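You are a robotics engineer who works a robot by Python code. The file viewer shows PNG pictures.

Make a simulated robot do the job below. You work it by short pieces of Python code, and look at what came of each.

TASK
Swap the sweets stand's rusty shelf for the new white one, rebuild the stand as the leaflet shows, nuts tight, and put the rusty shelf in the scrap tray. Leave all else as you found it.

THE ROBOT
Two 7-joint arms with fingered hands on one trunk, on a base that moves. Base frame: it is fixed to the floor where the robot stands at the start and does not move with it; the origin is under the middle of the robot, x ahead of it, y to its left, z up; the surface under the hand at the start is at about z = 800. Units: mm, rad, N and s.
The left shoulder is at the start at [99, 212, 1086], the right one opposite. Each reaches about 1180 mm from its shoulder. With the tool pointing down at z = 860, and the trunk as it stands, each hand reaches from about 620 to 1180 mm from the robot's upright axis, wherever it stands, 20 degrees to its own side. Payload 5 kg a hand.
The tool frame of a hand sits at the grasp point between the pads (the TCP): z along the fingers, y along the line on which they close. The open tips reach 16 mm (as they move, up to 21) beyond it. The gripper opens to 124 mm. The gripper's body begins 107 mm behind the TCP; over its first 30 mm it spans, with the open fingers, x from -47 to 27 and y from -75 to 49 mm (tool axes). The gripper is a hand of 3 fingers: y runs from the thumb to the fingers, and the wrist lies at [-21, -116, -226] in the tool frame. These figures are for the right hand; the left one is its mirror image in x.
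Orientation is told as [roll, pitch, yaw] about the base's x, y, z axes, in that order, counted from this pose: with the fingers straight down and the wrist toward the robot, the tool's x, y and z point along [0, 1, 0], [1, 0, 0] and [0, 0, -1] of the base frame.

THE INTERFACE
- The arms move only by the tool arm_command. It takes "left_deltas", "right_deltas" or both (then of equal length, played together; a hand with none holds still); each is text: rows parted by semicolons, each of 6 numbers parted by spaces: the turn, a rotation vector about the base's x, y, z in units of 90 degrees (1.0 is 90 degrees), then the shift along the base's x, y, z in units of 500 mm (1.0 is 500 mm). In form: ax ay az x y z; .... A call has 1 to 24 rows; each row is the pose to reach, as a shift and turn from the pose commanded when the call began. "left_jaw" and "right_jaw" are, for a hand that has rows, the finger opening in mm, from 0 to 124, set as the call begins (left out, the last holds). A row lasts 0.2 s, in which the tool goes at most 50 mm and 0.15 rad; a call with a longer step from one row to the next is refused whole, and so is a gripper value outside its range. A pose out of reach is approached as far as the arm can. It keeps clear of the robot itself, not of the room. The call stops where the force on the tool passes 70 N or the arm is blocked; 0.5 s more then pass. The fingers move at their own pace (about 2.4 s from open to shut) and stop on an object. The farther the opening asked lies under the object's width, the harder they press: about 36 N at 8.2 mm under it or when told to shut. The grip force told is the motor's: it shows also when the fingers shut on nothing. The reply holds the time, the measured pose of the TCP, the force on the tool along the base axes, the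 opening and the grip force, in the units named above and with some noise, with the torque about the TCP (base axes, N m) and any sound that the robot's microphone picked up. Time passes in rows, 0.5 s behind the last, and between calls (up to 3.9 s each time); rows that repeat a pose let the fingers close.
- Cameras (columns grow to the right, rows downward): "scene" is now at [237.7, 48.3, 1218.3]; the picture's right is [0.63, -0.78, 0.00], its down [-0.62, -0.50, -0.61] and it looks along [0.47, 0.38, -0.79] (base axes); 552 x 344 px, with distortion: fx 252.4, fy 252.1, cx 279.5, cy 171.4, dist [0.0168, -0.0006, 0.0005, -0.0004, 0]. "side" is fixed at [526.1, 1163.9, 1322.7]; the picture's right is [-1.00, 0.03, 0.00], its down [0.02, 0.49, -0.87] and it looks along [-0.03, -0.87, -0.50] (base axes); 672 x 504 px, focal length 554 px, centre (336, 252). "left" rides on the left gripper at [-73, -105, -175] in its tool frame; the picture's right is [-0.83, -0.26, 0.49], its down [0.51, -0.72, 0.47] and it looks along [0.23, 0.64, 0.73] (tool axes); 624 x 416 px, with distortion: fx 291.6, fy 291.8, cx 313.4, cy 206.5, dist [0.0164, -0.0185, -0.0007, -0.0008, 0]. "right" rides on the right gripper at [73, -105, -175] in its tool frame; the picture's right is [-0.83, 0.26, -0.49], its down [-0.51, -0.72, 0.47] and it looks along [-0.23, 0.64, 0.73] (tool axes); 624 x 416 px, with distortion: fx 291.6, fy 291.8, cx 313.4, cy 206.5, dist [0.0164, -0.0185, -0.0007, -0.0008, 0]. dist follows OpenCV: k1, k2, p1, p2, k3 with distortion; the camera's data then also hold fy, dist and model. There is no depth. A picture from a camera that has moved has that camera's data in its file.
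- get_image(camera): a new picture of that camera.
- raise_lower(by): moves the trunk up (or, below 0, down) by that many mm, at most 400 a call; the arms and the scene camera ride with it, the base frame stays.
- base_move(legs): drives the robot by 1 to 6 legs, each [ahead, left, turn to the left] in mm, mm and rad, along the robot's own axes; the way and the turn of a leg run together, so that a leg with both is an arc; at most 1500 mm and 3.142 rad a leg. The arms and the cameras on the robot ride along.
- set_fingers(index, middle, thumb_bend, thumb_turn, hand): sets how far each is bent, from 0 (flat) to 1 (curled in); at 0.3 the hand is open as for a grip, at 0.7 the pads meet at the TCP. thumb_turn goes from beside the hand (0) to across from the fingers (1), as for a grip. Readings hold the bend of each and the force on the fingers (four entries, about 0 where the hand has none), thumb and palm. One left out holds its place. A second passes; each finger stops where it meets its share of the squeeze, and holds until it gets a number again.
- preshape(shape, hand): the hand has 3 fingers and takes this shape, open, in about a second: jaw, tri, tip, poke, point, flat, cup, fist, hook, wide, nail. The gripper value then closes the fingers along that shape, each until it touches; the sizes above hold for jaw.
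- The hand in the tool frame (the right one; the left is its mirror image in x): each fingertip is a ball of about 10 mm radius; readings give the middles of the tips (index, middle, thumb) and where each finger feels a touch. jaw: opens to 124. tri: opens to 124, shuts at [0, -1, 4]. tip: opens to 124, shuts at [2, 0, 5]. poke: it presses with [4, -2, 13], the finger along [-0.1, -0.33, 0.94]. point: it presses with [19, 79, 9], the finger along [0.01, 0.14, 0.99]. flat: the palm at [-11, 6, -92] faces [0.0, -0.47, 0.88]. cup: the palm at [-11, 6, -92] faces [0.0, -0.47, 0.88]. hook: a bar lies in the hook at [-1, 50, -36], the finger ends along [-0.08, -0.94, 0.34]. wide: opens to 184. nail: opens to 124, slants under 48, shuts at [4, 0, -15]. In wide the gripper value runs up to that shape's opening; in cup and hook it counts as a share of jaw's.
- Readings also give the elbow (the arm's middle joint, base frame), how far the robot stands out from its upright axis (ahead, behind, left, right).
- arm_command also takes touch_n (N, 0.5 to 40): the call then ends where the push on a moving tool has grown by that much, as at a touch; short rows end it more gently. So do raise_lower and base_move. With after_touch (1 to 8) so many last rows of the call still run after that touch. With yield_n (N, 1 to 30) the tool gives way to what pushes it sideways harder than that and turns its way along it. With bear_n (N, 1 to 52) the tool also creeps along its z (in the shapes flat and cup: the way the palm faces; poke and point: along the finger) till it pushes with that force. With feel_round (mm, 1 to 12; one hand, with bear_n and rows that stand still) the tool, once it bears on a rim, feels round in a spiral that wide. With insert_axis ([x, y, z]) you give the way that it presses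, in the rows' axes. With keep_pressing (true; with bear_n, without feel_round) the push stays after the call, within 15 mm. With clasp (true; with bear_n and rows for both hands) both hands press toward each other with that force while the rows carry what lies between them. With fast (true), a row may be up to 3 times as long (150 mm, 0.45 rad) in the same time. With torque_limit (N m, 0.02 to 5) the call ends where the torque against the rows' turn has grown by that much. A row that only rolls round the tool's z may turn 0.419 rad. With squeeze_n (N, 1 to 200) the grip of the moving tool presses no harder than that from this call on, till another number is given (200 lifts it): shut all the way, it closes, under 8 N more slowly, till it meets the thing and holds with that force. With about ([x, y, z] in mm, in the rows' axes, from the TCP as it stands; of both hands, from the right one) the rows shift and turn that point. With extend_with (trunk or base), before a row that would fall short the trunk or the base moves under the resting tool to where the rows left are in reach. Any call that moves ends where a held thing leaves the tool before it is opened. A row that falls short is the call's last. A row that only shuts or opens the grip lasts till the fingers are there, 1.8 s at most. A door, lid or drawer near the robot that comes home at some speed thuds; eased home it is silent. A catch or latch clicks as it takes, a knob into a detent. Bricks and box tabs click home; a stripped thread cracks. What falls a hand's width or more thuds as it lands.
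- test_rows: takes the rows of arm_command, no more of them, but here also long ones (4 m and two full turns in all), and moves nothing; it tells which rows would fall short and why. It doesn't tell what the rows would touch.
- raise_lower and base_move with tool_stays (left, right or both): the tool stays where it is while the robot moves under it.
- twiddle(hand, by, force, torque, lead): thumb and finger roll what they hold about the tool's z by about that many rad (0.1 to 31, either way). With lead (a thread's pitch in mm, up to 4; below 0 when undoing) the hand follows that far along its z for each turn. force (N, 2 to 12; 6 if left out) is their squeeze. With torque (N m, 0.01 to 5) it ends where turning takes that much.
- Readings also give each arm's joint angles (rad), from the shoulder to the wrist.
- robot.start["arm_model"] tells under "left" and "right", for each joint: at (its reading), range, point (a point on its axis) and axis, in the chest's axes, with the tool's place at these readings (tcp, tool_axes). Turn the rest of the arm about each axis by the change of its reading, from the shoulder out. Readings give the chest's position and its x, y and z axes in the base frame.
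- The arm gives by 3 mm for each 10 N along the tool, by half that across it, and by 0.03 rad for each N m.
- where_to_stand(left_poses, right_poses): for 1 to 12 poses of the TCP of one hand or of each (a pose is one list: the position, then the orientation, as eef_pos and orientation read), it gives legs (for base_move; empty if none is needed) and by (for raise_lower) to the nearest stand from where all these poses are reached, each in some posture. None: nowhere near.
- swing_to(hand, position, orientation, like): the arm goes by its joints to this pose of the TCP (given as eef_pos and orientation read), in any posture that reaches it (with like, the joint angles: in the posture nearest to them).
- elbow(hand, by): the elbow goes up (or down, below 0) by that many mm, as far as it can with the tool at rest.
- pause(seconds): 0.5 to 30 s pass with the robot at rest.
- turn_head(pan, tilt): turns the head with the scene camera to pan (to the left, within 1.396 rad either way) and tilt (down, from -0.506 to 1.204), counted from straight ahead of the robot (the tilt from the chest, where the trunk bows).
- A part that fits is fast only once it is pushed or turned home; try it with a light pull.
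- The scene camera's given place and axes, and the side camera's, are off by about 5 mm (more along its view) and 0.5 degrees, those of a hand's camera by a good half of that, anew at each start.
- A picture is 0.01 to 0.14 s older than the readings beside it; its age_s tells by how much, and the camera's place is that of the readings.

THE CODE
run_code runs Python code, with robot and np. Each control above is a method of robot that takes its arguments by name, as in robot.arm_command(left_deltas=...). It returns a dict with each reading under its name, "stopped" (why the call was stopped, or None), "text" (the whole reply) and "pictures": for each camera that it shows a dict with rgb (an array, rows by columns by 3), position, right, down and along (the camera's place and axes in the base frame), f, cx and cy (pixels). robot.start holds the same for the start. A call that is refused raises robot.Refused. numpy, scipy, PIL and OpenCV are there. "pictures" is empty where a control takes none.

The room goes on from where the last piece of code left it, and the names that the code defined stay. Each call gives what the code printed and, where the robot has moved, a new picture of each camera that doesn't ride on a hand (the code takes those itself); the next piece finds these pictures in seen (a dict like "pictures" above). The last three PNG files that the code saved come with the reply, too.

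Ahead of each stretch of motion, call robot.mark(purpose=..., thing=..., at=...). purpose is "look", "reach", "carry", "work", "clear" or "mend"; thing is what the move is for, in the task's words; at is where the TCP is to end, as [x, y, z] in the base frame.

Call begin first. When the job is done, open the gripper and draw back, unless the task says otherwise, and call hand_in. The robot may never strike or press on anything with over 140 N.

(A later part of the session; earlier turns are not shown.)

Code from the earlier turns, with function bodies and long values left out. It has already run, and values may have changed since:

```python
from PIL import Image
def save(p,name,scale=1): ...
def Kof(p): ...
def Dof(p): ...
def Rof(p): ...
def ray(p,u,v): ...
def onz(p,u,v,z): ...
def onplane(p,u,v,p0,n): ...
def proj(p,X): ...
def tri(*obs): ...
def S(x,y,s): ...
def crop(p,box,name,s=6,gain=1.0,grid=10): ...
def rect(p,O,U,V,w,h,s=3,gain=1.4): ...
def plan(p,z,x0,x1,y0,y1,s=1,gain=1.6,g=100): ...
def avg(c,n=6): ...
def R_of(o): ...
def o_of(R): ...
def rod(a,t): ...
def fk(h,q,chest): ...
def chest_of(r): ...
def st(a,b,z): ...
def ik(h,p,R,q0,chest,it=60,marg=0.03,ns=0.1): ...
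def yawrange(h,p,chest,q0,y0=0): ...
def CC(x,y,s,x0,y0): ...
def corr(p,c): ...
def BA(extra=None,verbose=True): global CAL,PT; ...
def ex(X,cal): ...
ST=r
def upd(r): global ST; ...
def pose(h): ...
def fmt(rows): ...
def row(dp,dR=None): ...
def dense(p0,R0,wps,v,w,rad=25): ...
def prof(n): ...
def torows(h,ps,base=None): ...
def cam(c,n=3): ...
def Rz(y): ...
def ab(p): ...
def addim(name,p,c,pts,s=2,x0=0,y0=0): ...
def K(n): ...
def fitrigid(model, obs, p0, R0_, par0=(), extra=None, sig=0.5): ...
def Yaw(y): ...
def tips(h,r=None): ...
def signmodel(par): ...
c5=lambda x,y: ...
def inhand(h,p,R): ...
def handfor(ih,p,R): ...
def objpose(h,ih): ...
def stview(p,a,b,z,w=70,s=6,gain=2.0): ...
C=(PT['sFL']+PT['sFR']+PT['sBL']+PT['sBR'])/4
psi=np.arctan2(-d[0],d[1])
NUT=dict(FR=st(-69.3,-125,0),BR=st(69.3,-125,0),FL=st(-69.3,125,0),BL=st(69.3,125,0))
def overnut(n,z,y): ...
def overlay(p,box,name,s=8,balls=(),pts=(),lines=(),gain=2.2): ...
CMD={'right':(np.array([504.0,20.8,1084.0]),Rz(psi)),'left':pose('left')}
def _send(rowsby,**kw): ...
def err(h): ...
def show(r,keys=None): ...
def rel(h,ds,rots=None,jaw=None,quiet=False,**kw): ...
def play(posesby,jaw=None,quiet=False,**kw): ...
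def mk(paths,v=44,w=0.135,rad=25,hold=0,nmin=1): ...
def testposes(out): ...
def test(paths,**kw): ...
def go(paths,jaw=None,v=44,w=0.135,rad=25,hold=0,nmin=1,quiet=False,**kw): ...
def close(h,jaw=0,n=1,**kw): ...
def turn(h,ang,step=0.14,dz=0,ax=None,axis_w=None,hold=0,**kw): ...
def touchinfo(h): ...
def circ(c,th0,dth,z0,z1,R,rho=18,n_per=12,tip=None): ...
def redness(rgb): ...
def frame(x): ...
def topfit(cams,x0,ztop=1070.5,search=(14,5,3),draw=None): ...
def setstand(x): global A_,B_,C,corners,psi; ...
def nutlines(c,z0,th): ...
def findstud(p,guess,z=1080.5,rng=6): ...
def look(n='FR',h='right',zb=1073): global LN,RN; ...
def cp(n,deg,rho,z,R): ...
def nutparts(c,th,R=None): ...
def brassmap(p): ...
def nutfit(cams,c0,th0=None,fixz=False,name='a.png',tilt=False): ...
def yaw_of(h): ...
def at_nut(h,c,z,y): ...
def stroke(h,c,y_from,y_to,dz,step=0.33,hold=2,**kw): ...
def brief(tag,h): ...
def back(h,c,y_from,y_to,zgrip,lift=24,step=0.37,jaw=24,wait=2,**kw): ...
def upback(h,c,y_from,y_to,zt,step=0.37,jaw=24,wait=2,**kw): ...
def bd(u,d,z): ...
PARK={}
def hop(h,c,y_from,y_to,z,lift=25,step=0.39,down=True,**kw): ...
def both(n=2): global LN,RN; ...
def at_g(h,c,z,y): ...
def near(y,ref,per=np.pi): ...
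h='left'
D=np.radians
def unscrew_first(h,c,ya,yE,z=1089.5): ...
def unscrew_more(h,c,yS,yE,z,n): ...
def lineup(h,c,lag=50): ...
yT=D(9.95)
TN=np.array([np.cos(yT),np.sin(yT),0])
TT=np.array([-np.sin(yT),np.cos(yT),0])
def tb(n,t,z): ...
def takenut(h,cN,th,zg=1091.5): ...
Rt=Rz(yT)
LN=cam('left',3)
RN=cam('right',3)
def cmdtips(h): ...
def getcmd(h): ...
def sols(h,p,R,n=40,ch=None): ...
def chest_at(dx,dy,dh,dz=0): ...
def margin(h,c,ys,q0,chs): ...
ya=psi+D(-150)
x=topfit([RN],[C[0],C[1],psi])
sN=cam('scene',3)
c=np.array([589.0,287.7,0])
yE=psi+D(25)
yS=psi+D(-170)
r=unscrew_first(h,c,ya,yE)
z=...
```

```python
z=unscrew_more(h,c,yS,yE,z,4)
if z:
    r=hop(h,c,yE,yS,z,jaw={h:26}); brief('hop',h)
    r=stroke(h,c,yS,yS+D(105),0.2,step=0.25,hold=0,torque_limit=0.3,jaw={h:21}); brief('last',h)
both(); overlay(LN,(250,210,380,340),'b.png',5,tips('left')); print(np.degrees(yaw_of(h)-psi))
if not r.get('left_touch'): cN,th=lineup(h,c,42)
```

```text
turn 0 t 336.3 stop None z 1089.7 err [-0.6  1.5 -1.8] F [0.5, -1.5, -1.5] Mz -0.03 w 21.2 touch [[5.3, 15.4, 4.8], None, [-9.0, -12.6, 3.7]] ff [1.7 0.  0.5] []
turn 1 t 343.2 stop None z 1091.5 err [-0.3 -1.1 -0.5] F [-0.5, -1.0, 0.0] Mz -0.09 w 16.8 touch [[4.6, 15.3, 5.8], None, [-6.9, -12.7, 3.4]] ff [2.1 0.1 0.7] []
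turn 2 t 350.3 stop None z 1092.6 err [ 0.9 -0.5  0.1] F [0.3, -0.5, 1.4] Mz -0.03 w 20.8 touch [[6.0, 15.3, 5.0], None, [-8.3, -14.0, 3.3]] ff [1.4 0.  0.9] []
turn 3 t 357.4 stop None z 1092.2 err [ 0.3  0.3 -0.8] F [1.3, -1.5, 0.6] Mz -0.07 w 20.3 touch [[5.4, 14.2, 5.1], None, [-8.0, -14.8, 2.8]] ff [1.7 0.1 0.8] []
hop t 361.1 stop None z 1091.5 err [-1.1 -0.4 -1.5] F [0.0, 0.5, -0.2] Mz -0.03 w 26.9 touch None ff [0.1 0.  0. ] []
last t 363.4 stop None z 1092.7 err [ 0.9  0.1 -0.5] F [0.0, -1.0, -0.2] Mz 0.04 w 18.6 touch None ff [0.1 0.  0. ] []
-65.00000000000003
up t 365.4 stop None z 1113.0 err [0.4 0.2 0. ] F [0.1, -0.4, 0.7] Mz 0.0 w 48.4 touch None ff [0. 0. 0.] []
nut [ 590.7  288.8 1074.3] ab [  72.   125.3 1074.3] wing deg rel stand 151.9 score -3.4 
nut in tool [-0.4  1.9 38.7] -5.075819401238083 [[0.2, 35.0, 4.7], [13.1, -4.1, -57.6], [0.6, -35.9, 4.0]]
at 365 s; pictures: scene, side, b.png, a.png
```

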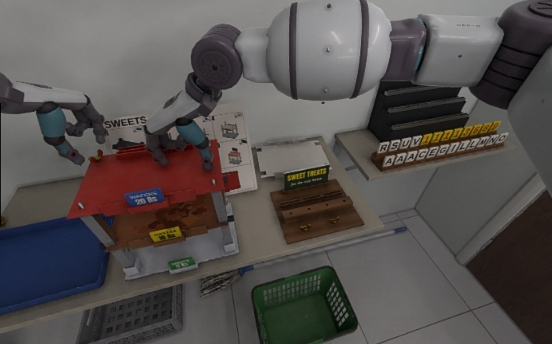

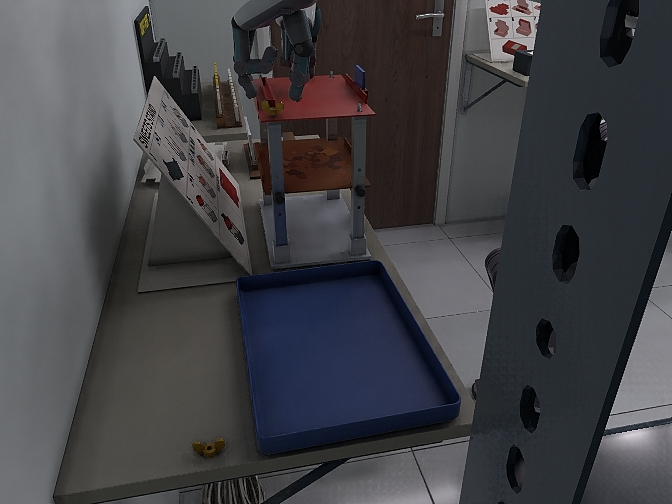

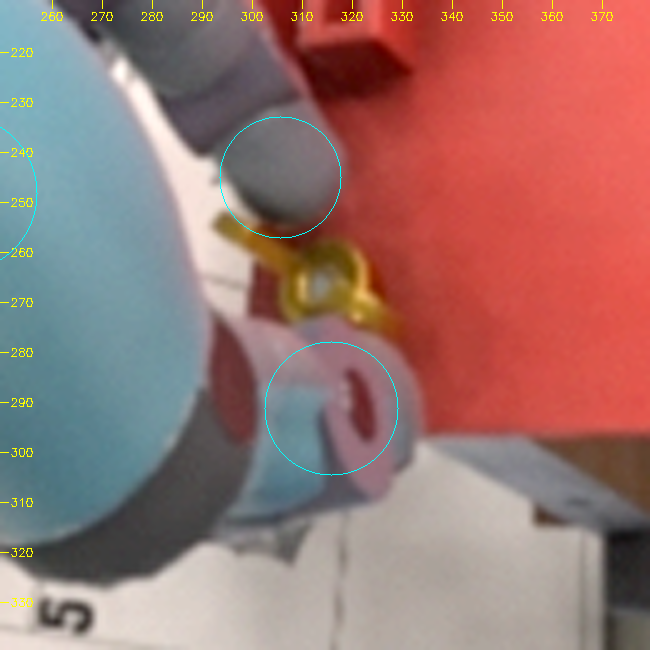

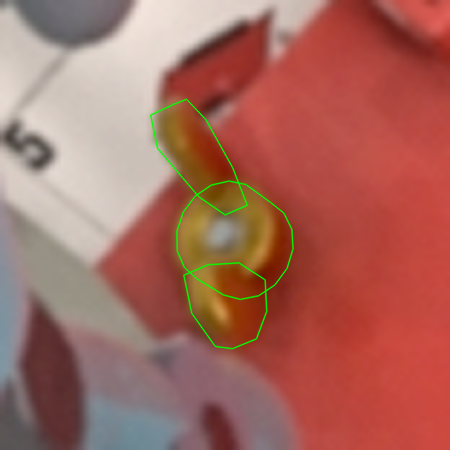

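```python
def ok(t): return 'every row is in reach' in t and 'fall short' not in t
robot.mark(purpose='carry',thing='back left wing nut',at=list(tb(768,556,817)))
r=takenut(h,cN,th)
path={h:[([585,400,1128],None),(tb(750,530,980),Rt),(tb(768,556,835),Rt)]}
if ok(test(path)) and r.get('left_touch'):
    r=go(path,rad=40); touchinfo(h)
    r=rel(h,[[0,0,-z] for z in (4,8,11,13,15,17,19,21)],touch_n=2,quiet=True); brief('down',h)
    LN=cam('left',3); overlay(LN,(200,150,440,400),'a.png',4,tips('left'),gain=1.5)
```

```text
down t 366.5 stop None z 1091.8 err [-0.2  1.2  0.3] F [-0.9, -0.5, 0.1] Mz 0.02 w 47.8 touch None ff [0.1 0.  0.1] []
close t 368.0 stop None z 1092.0 err [0.2 1.3 0.5] F [0.22, 0.15, 0.12] Mz -0.01 w 33.3 touch [[-2.9, 17.3, 5.0], None, [0.2, -18.6, 2.7]] ff [9.5 0.1 9.1] []
[[-1.9, 24.7, 4.8], [13.7, -4.2, -62.8], [-0.5, -26.6, 3.1]] 11.4
lift t 369.8 stop None z 1119.1 err [-1.5  0.4 -0.4] F [0.1, -0.7, -0.1] Mz -0.06 w 33.1 touch [[-2.6, 16.6, 5.6], None, [-1.1, -17.7, 2.3]] ff [4.6 0.  4.6] []
['every row is in reach']
t 371.6 stopped: stopped in row 7 (left hand): the held thing left the tool; the commanded pose is now the measured one
left pos [605.9, 491.0, 1075.8] ori [0.0, 0.0, -0.118] err [ 0.1 -0.1  0. ] [0. 0. 0.] F [0.7, -0.6, 0.1] M [0.05, -0.02, 0.03] w 29.3 gf 0.1 q [-0.312, 1.899, 0.489, 1.695, 1.688, -0.674, 0.182]
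['heard: thud']
[[-2.3, 23.9, 5.4], [13.8, -4.4, -56.9], [0.1, -25.3, 3.7]] None [0.0, 0.1, 0.1, 0.0, 0.0, 0.0]
down t 373.7 stop None z 1053.1 err [ 2.5  0.4 -1.7] F [-0.1, -0.3, -0.1] Mz -0.01 w 29.4 touch None ff [0.1 0.  0. ] []
at 374 s; pictures: scene, side, b.png, a.png
```

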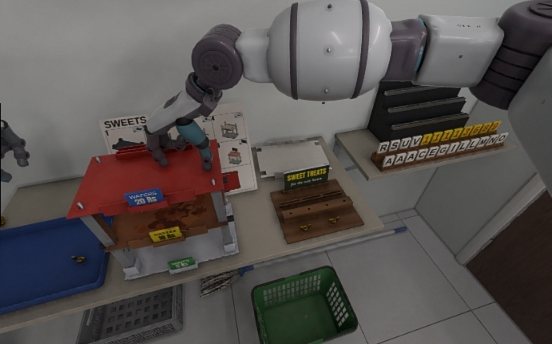

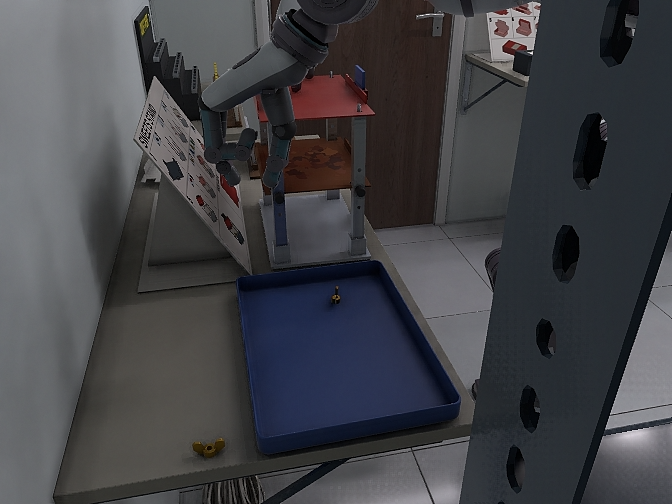

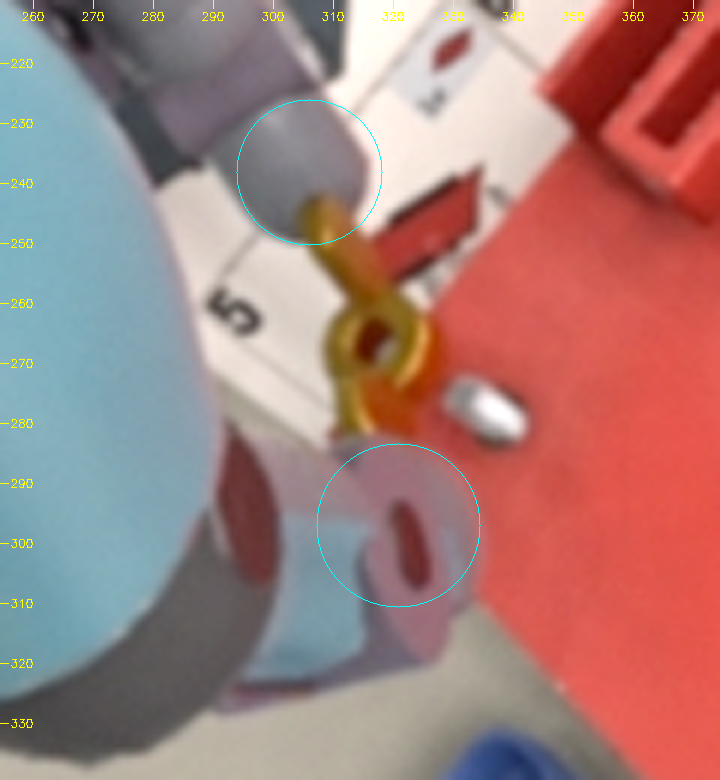

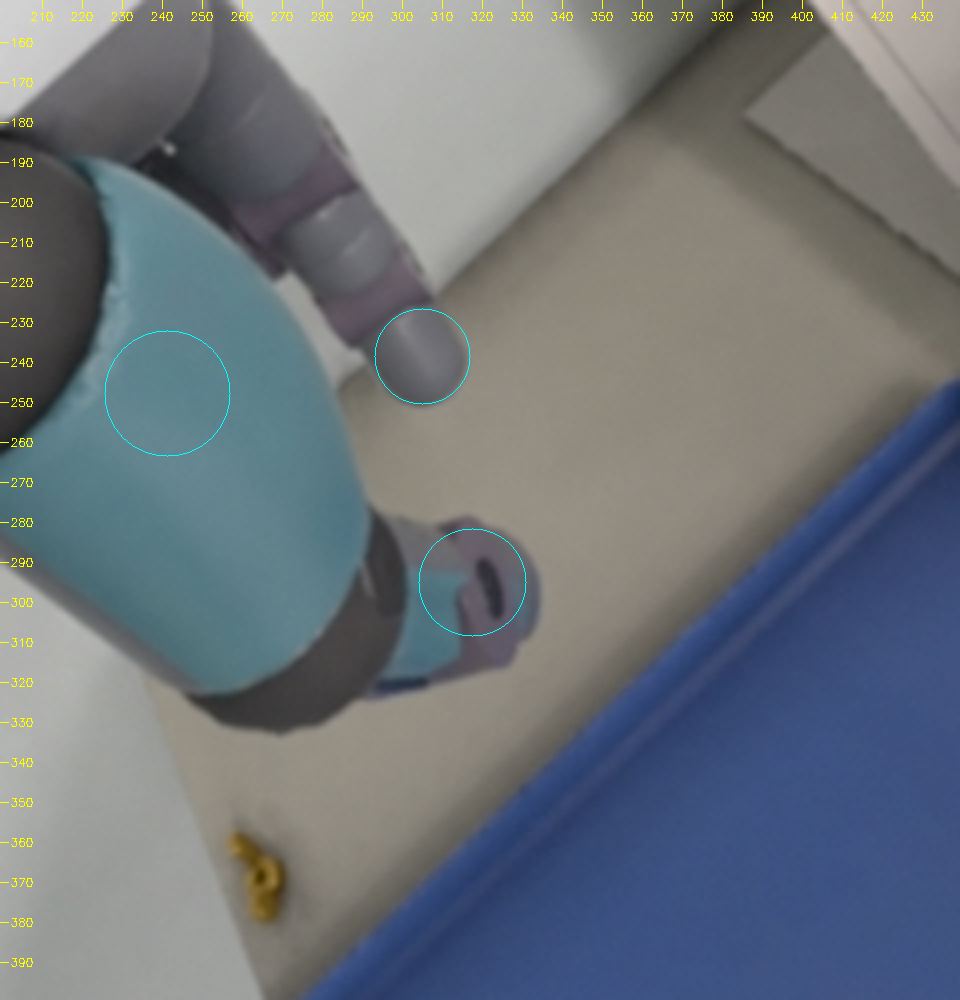

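```python
sdN=cam('side',6); sN=cam('scene',4); LN=cam('left',4)
a=crop(sdN,(316,275,356,315),'a.png',16,2.0); b=crop(sN,(60,240,100,280),'a.png',16,2.0)
Image.fromarray(np.hstack([a,b])).save('a.png'); save(LN,'b.png',2)
print(tri((sdN,336,297),(sN,80,259.5)))
```

```text
(array([497.5, 420.3, 809.4]), [0.8, 0.8])
at 374 s; pictures: a.png, b.png
```

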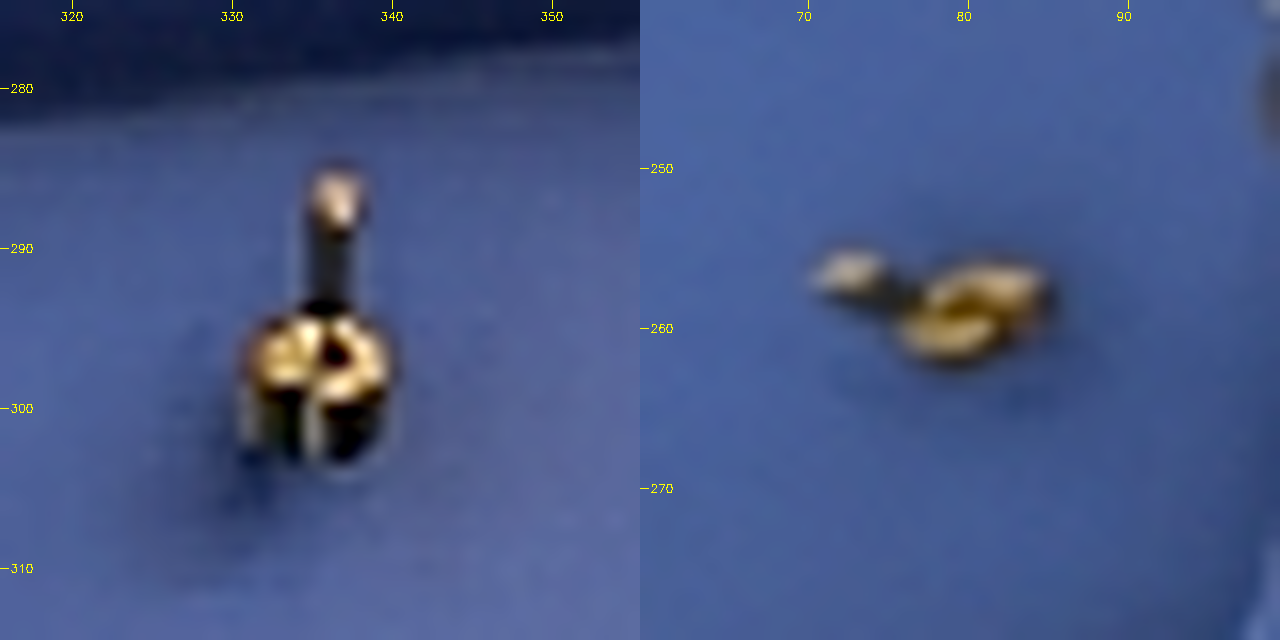

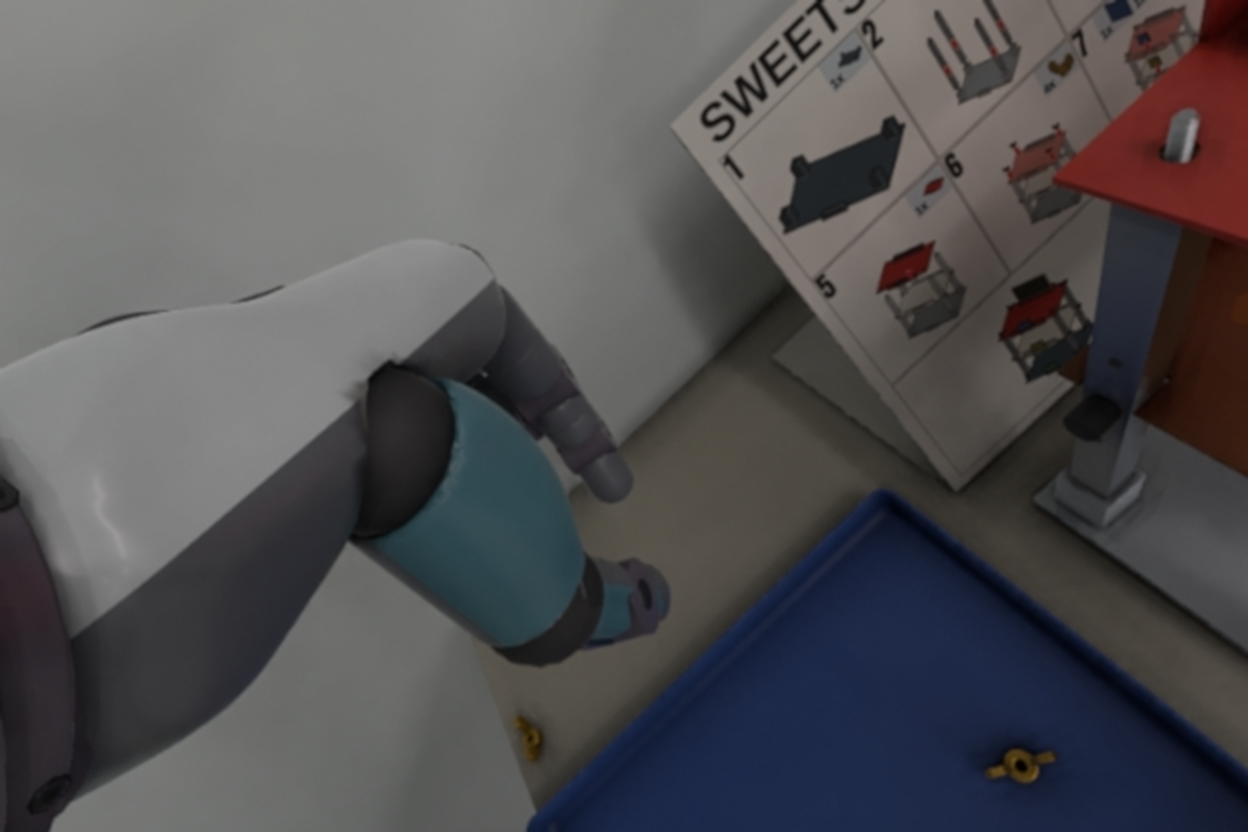

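```python
cN,th=nutfit([LN,sN],np.array([497.5,420,803.]),D(88),name='a.png')
CMD[h]=(getcmd(h),CMD[h][1]); y2=near(th,D(-90))+D(3)
robot.mark(purpose='mend',thing='back left wing nut',at=[cN[0],cN[1],820])
path={h:[(np.r_[cN[0]+20,cN[1]+30,950],Rz(y2+.3)),at_g(h,cN,880,y2),at_g(h,cN,846,y2)]}
if ok(test(path)):
    r=go(path,jaw={h:50},rad=25,hold=2)
    LN=cam('left',3); cN,th=nutfit([LN],np.r_[cN[:2],803],th,fixz=True,name='b.png')
    p,R=pose(h); print('nut in tool',(R.T@(cN-p)).round(1),np.degrees(near(th,y2)-y2))
```

```text
nut [498.5 420.2 803.1] ab [2.000e-01 2.689e+02 8.031e+02] wing deg rel stand 65.8 score 1.92 
['every row is in reach']
t 377.6 stopped: None
left pos [501.5, 420.1, 844.0] ori [-0.001, 0.002, -1.791] err [ 2.   0.6 -2. ] [0.002 0.001 0.001] F [0.1, 0.5, 0.2] M [-0.01, -0.01, -0.01] w 49.1 gf 0.0 q [-1.019, 2.037, 0.815, 1.435, 2.482, -1.126, -1.963]
nut [499.  417.9 803. ] ab [3.000e-01 2.665e+02 8.030e+02] wing deg rel stand 76.8 score -1.05 
nut in tool [-2.   2.7 41. ] 7.99668400520647
at 378 s; pictures: scene, side, a.png, b.png
```

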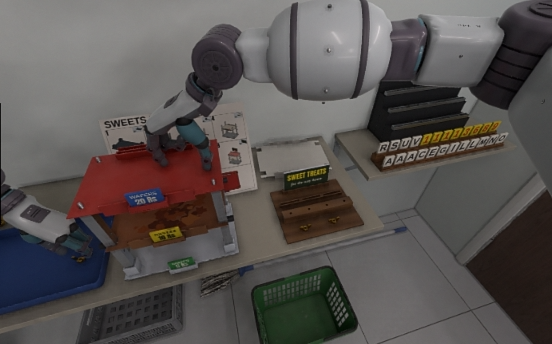

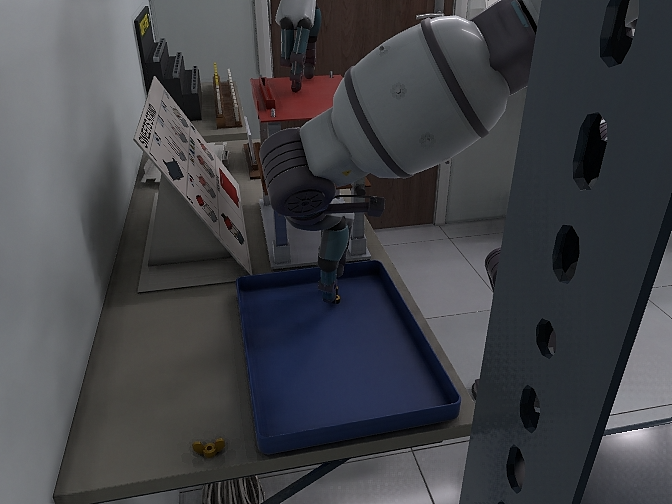

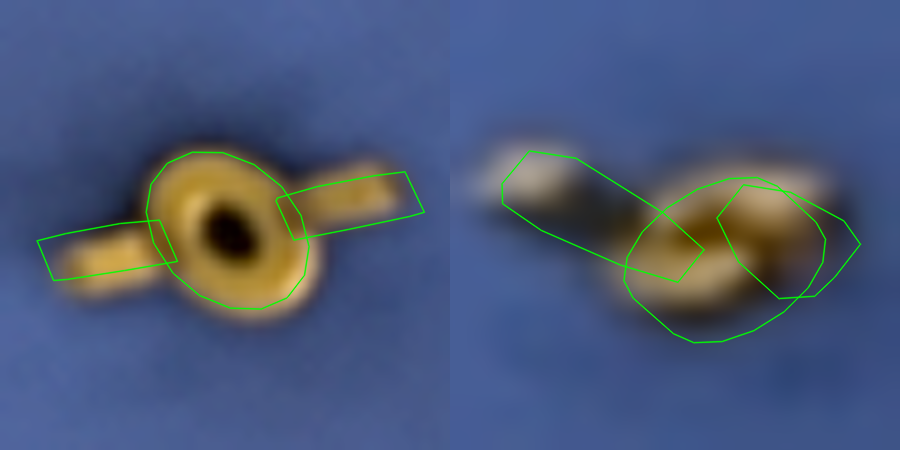

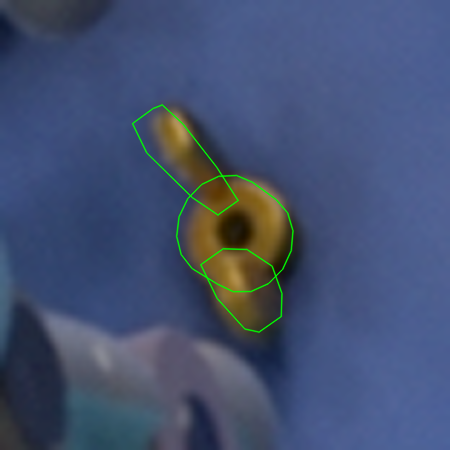

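```python
_bm=brassmap
def bluemap(p):
    f=p['rgb'].astype(np.float32)+2; v=(f[...,0]-f[...,2])/(f[...,0]+f[...,2]); return np.clip((v+0.35)/0.45,0,1)*np.clip(((f[...,1]-f[...,2])/(f[...,1]+f[...,2])+0.25)/0.25,0,1)
brassmap=bluemap
cN,th=nutfit([LN],np.r_[cN[:2],803],th,fixz=True,name='b.png')
brassmap=_bm
p,R=pose(h); print('nut in tool',(R.T@(cN-p)).round(1),np.degrees(near(th,y2)-y2), ST['left_fingertips'])
overlay(LN,(280,220,360,320),'a.png',9,tips('left'),gain=3)
```

```text
nut [498.5 418.7 803. ] ab [ -0.  267.4 803. ] wing deg rel stand 71.8 score -3.48 
nut in tool [-2.6  2.1 41. ] 2.9186599460116014 [[0.3, 34.4, 5.0], [12.8, -4.1, -57.1], [0.8, -35.2, 3.6]]
at 378 s; pictures: b.png, a.png
```

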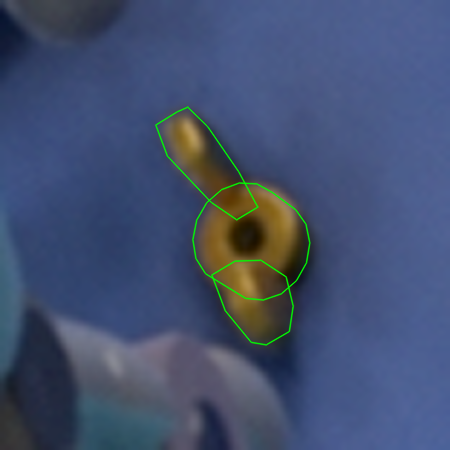

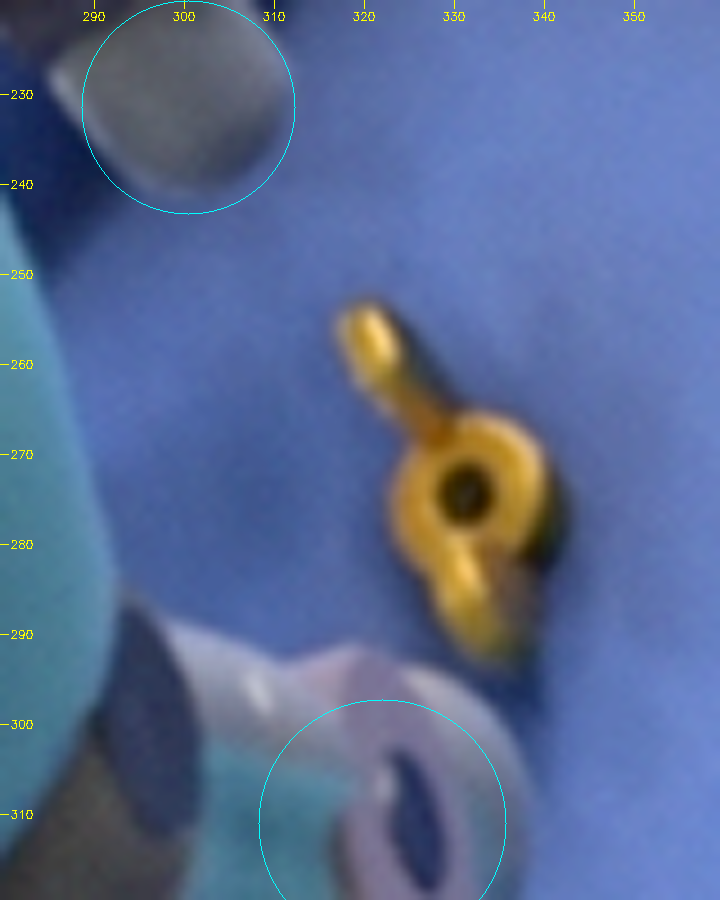

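```python
hc=onz(LN,331.2,274.4,811); w1=onz(LN,320.7,256.8,822.8); w2=onz(LN,330.5,285.5,822.8); d=w2-w1; th=np.arctan2(d[1],d[0]); print(hc,w1,w2,np.degrees(th))
SG={'right':1,'left':-1}
def at_w(h,c,z,th,pitch=-0.1,rad=13.7,skew=D(7)):
    # pinch the wing that lies away from the hand camera; th = direction of the hand's x axis (wing line)
    y=th-np.pi/2-SG[h]*skew; R=R_of([0,pitch,y]); u=np.array([np.cos(th),np.sin(th),0])
    q=np.r_[c[:2],z]-SG[h]*rad*u
    return q-R@np.array([SG[h]*2.0,-0.5,0]),R
cN=hc; 
path={h:[(at_w(h,cN,850,th)[0],at_w(h,cN,850,th)[1]),at_w(h,cN,840,th)]}
if ok(test(path)):
    r=go(path,jaw={h:22},rad=3,hold=1)
    LN=cam('left',3); overlay(LN,(280,220,380,320),'a.png',8,tips('left'),pts=[hc,w1,w2],gain=3); print(r['left_fingertips'])
```

```text
[497.79741381 419.84822565 811.        ] [494.75659568 407.87110074 822.8       ] [500.22192553 433.82091525 822.8       ] 78.10666743733965
['every row is in reach']
t 382.1 stopped: None
left pos [500.2, 433.9, 839.8] ori [-0.004, -0.097, -0.087] err [-1.1 -1.3 -0.2] [-0.004  0.003 -0.002] F [0.5, -0.2, 0.4] M [0.01, -0.02, -0.03] w 19.4 gf 0.0 q [-0.51, 2.339, -0.185, 1.951, 2.428, 0.461, -0.244]
[[-1.8, 20.6, 5.9], [13.2, -4.6, -57.6], [0.2, -20.4, 4.1]]
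at 382 s; pictures: scene, side, a.png
```

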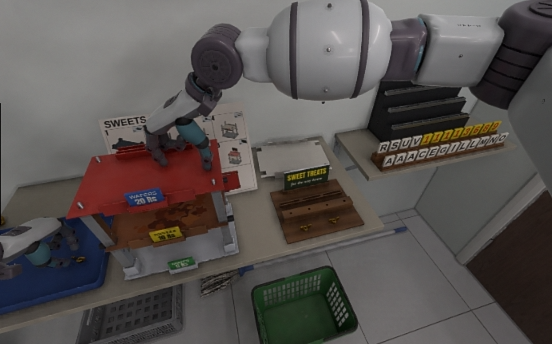

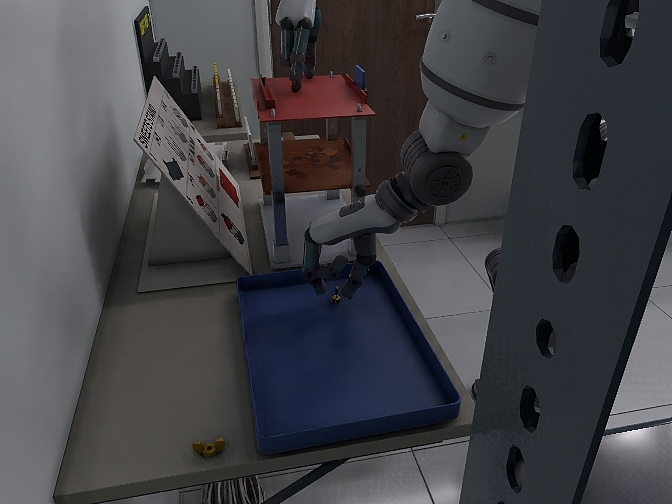

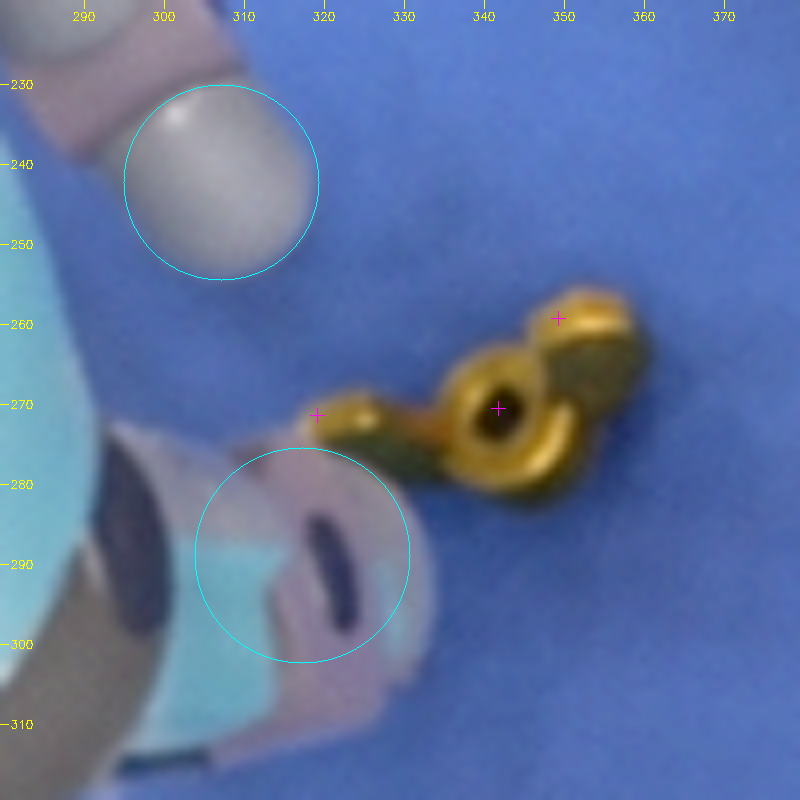

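```python
r=rel(h,[[0.4,0.4,-z] for z in (5,10,14,16,18,19.5,21,22.5,24)],touch_n=2,quiet=True); brief('down',h)
r=rel(h,[[0,0,0.7]]*3,jaw=0,squeeze_n=12,quiet=True); brief('close',h); print(r['left_fingertips'],r['left_finger_force'])
LN=cam('left',3); overlay(LN,(280,220,380,320),'a.png',6,tips('left'),gain=3)
r=rel(h,[[0,0,z_] for z_ in (4,10,18,26,30,30)],quiet=True); brief('lift',h); print(r['left_fingertips'],r['left_finger_force'])
LN=cam('left',3); overlay(LN,(280,220,380,320),'b.png',6,tips('left'),gain=3)
sdN=cam('side',4); overlay(sdN,(300,245,370,310),'c.png',10,tips('left'),gain=2)
```

```text
down t 383.9 stop stopped in row 7 (left hand): the force on the tool changed by as much as was asked; the commanded pose now lies on the row's line, as far along as the tool got z 823.0 err [-0.  -0.1  0.2] F [0.0, -0.6, 0.6] Mz -0.01 w 19.4 touch [None, None, [-5.3, -26.6, 17.3]] ff [0.1 0.1 1.2] []
close t 386.1 stop None z 822.7 err [-0.8  1.5 -0.8] F [0.51, -0.22, 0.68] Mz 0.02 w 0.1 touch [[-1.8, -1.8, 5.5], None, [-0.7, -5.3, 4.5]] ff [14.2  0.1 14. ] []
[[-3.6, 4.0, 4.6], [13.4, -5.4, -68.2], [0.6, -14.4, 3.8]] 11.8
lift t 387.7 stop None z 854.0 err [-0.8  1.1  0.5] F [-1.1, 0.0, -0.5] Mz 0.01 w 0.1 touch [[-1.8, -1.3, 4.8], None, [-1.7, -6.1, 3.5]] ff [13.7  0.1 13.7] []
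[[-3.6, 4.0, 4.6], [12.8, -3.1, -70.7], [0.4, -14.1, 4.1]] 12.0
at 388 s; pictures: scene, side, a.png, b.png, c.png
```

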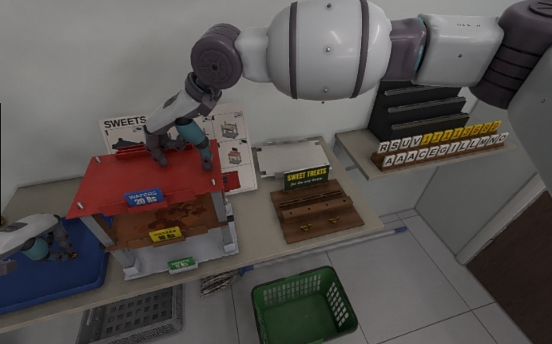

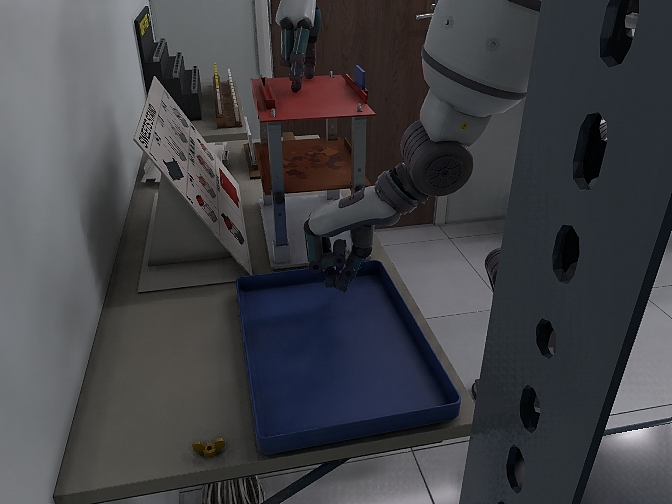

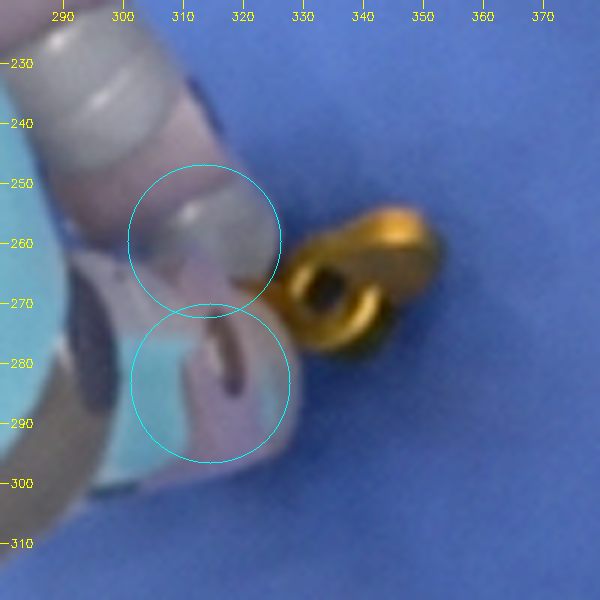

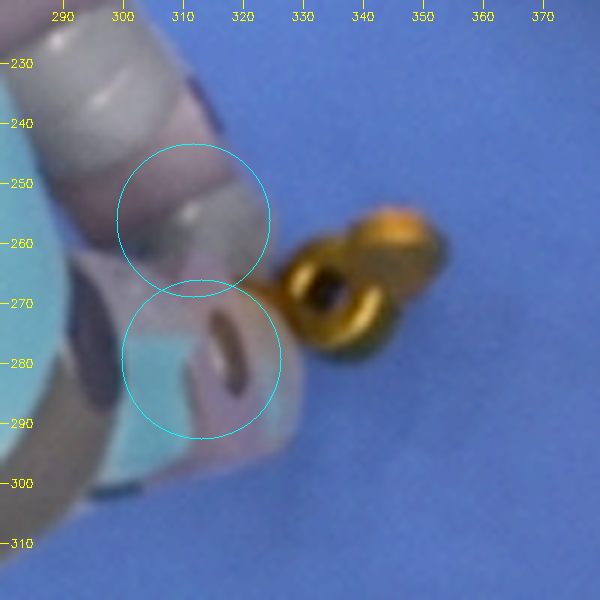

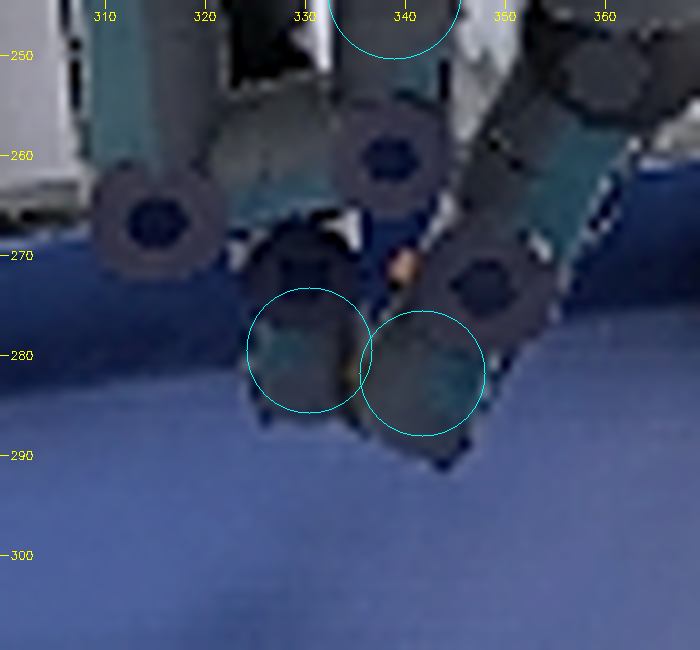

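```python
thT=yT+np.pi/2
for n_,t_ in ((840,570),(820,565),(800,560),(770,555)):
    print(n_,t_,end=' '); test({h:[([520,470,900],None),at_w(h,tb(n_-20,t_-10,0),880,thT),at_w(h,tb(n_,t_,0),816,thT)]})
print('plate spot',end=' '); test({h:[([520,470,900],None),(tb(790,385,900),Rt),(tb(808,385,820),Rt)]})
```

```text
840 570 ['every row is in reach']
820 565 ['every row is in reach']
800 560 ['every row is in reach']
770 555 ['every row is in reach']
plate spot ['every row is in reach']
at 388 s; pictures: scene, side
```

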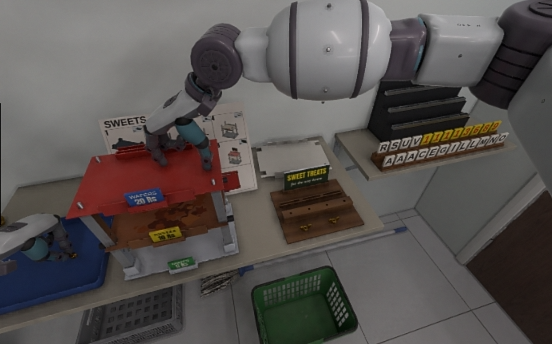

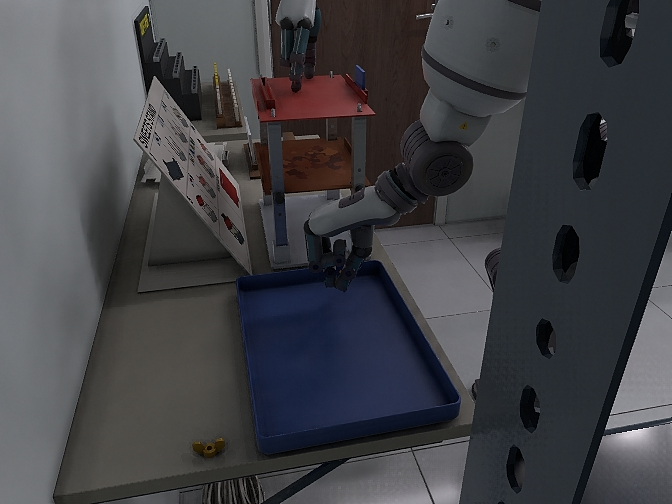

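```python
robot.mark(purpose='carry',thing='back left wing nut',at=list(at_w(h,tb(840,570,0),820,thT)[0]))
r=go({h:[([520,470,895],None),at_w(h,tb(825,560,0),885,thT),at_w(h,tb(840,570,0),836,thT)]},rad=30); touchinfo(h)
if not r['stopped']:
    r=rel(h,[[0,0,-z] for z in (4,8,11,13,15,17,19,21)],touch_n=2,quiet=True); brief('down',h)
LN=cam('left',3); overlay(LN,(240,190,400,370),'a.png',5,tips('left'),gain=1.8)
```

```text
t 390.4 stopped: None
left pos [726.9, 725.1, 836.3] ori [0.0, -0.101, 0.296] err [0.5 3.  0.3] [ 0.    -0.001  0.   ] F [1.8, -0.2, -0.4] M [0.0, 0.05, -0.01] w 0.1 gf 12.6 q [-1.157, 2.231, 0.623, 0.768, 2.712, -0.269, -0.456]
[[-3.6, 4.0, 4.6], [12.8, -3.1, -70.7], [-0.2, -13.5, 4.2]] [[-2.8, -2.2, 5.2], None, [-2.5, -6.4, 4.1]] [14.2, 0.0, 0.1, 0.1, 14.2, 0.0]
down t 391.5 stop None z 826.8 err [-1.1  1.5 11.8] F [-0.7, 0.3, -0.4] Mz 0.02 w 0.1 touch [[-2.8, -1.0, 4.8], None, [-1.8, -6.1, 4.4]] ff [14.2  0.  14.2] []
at 392 s; pictures: scene, side, a.png
```

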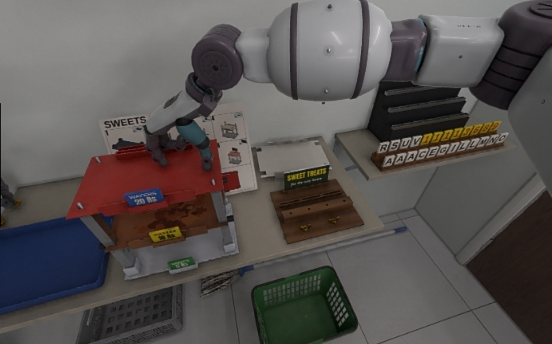

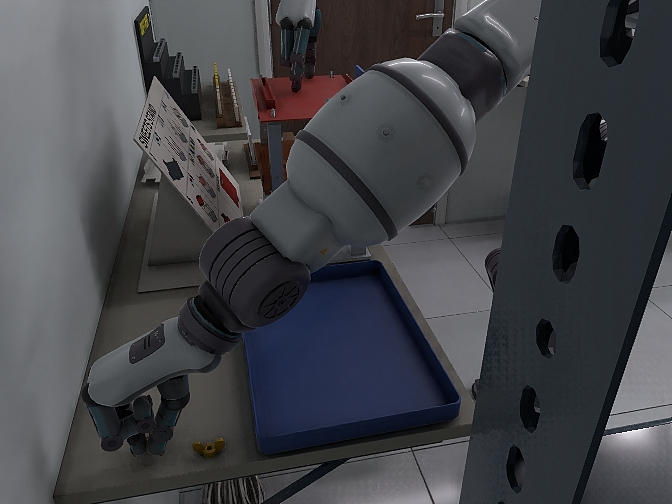

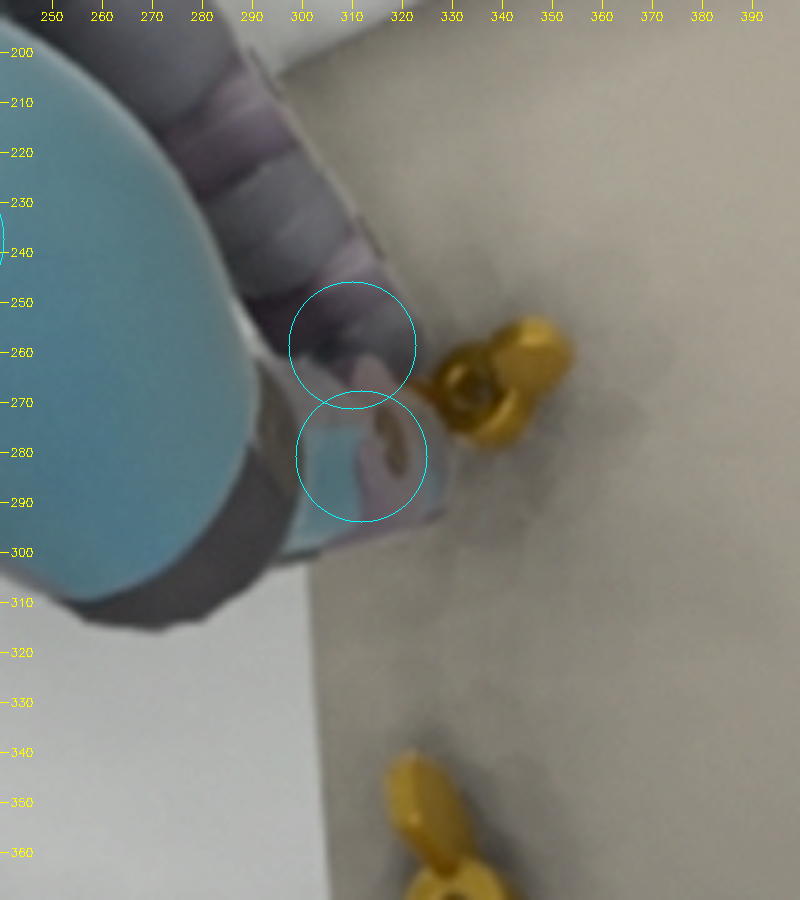

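```python
print([l for l in ST['text'].split('\n') if 'reach' in l], ST['left_joint angles'])
_send0=_send
def _send(rowsby,**kw):
    r=_send0(rowsby,**kw)
    if 'out of reach' in r['text']:
        for hh in rowsby: CMD[hh]=(getcmd(hh),pose(hh)[1])
        r['stopped']=r['stopped'] or [l for l in r['text'].split('\n') if 'out of reach' in l][0]
    return r
CMD[h]=(getcmd(h),CMD[h][1]); p0,R0_=CMD[h]; print(p0)
for dn,dt,dy in ((0,0,0),(-5,-5,0),(-8,-8,0),(-12,-8,0),(-5,-5,.12)):
    print(dn,dt,dy,end=' '); testposes({h:[(p0+dn*TN+dt*TT+[0,0,-z_],Yaw(dy)@R0_) for z_ in (1,4,7,10)]})
```

```text
['left hand out of reach, approached as far as the arm can: row 4 (row 4: joint 1, 5 at its end (1 is at the shoulder); short by 4.0 mm and 0.0 rad)'] [-1.173, 2.243, 0.595, 0.764, 2.801, -0.248, -0.518]
[724.90812863 723.34677861 826.57490435]
0 0 0 ['left hand would fall short: row 3, 4 (row 3: joint 1, 5 at its end (1 is at the shoulder); short by 5.0 mm and 0.0 rad; another posture of the arm reaches the last pose; with extend_with the robot looks for a place from which the rows are in reach)']
-5 -5 0 ['every row is in reach']
-8 -8 0 ['every row is in reach']
-12 -8 0 ['every row is in reach']
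-5 -5 0.12 ['every row is in reach']
at 392 s; pictures: scene, side
```

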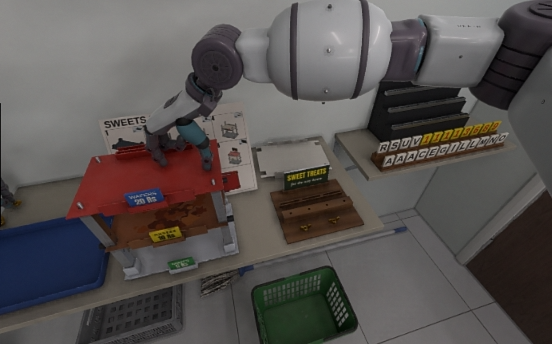

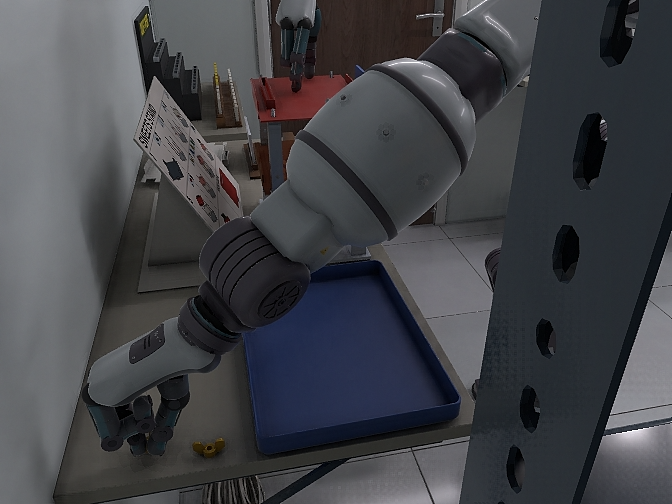

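```python
d=-10*TN-6*TT
r=rel(h,[d*.6+[0,0,-1]]+[d+[0,0,-z] for z in (2,4,6,8,10,12)],touch_n=2,quiet=True); brief('down',h)
W_PARK=pose(h)
robot.mark(purpose='clear',thing='back left wing nut',at=list(pose(h)[0]+[0,0,25]))
r=rel(h,[[0,0,0.5]]*3+[[0,0,8],[0,0,22]],jaw=18,quiet=True); brief('up',h)
LN=cam('left',3); PARK['BL']=nutfit([LN],tb(830,563,800),thT,fixz=True,name='b.png')
overlay(LN,(240,190,400,410),'a.png',4,tips('left'),gain=1.8)
```

```text
down t 393.6 stop stopped in row 7 (left hand): the force on the tool changed by as much as was asked; the commanded pose now lies on the row's line, as far along as the tool got z 819.7 err [0.1 0.1 0.4] F [0.7, 0.5, 1.4] Mz -0.01 w 0.1 touch [[-3.3, -1.4, 4.6], None, [-2.5, -6.2, 4.8]] ff [14.9  0.  14.8] []
up t 396.5 stop None z 841.0 err [ 0.6  0.7 -0.3] F [-0.3, -0.2, -0.2] Mz 0.01 w 19.0 touch None ff [0. 0. 0.] []
nut [715.7 697.4 800. ] ab [255.8 511.1 800. ] wing deg rel stand 89.6 score -3.28
at 397 s; pictures: scene, side, b.png, a.png
```

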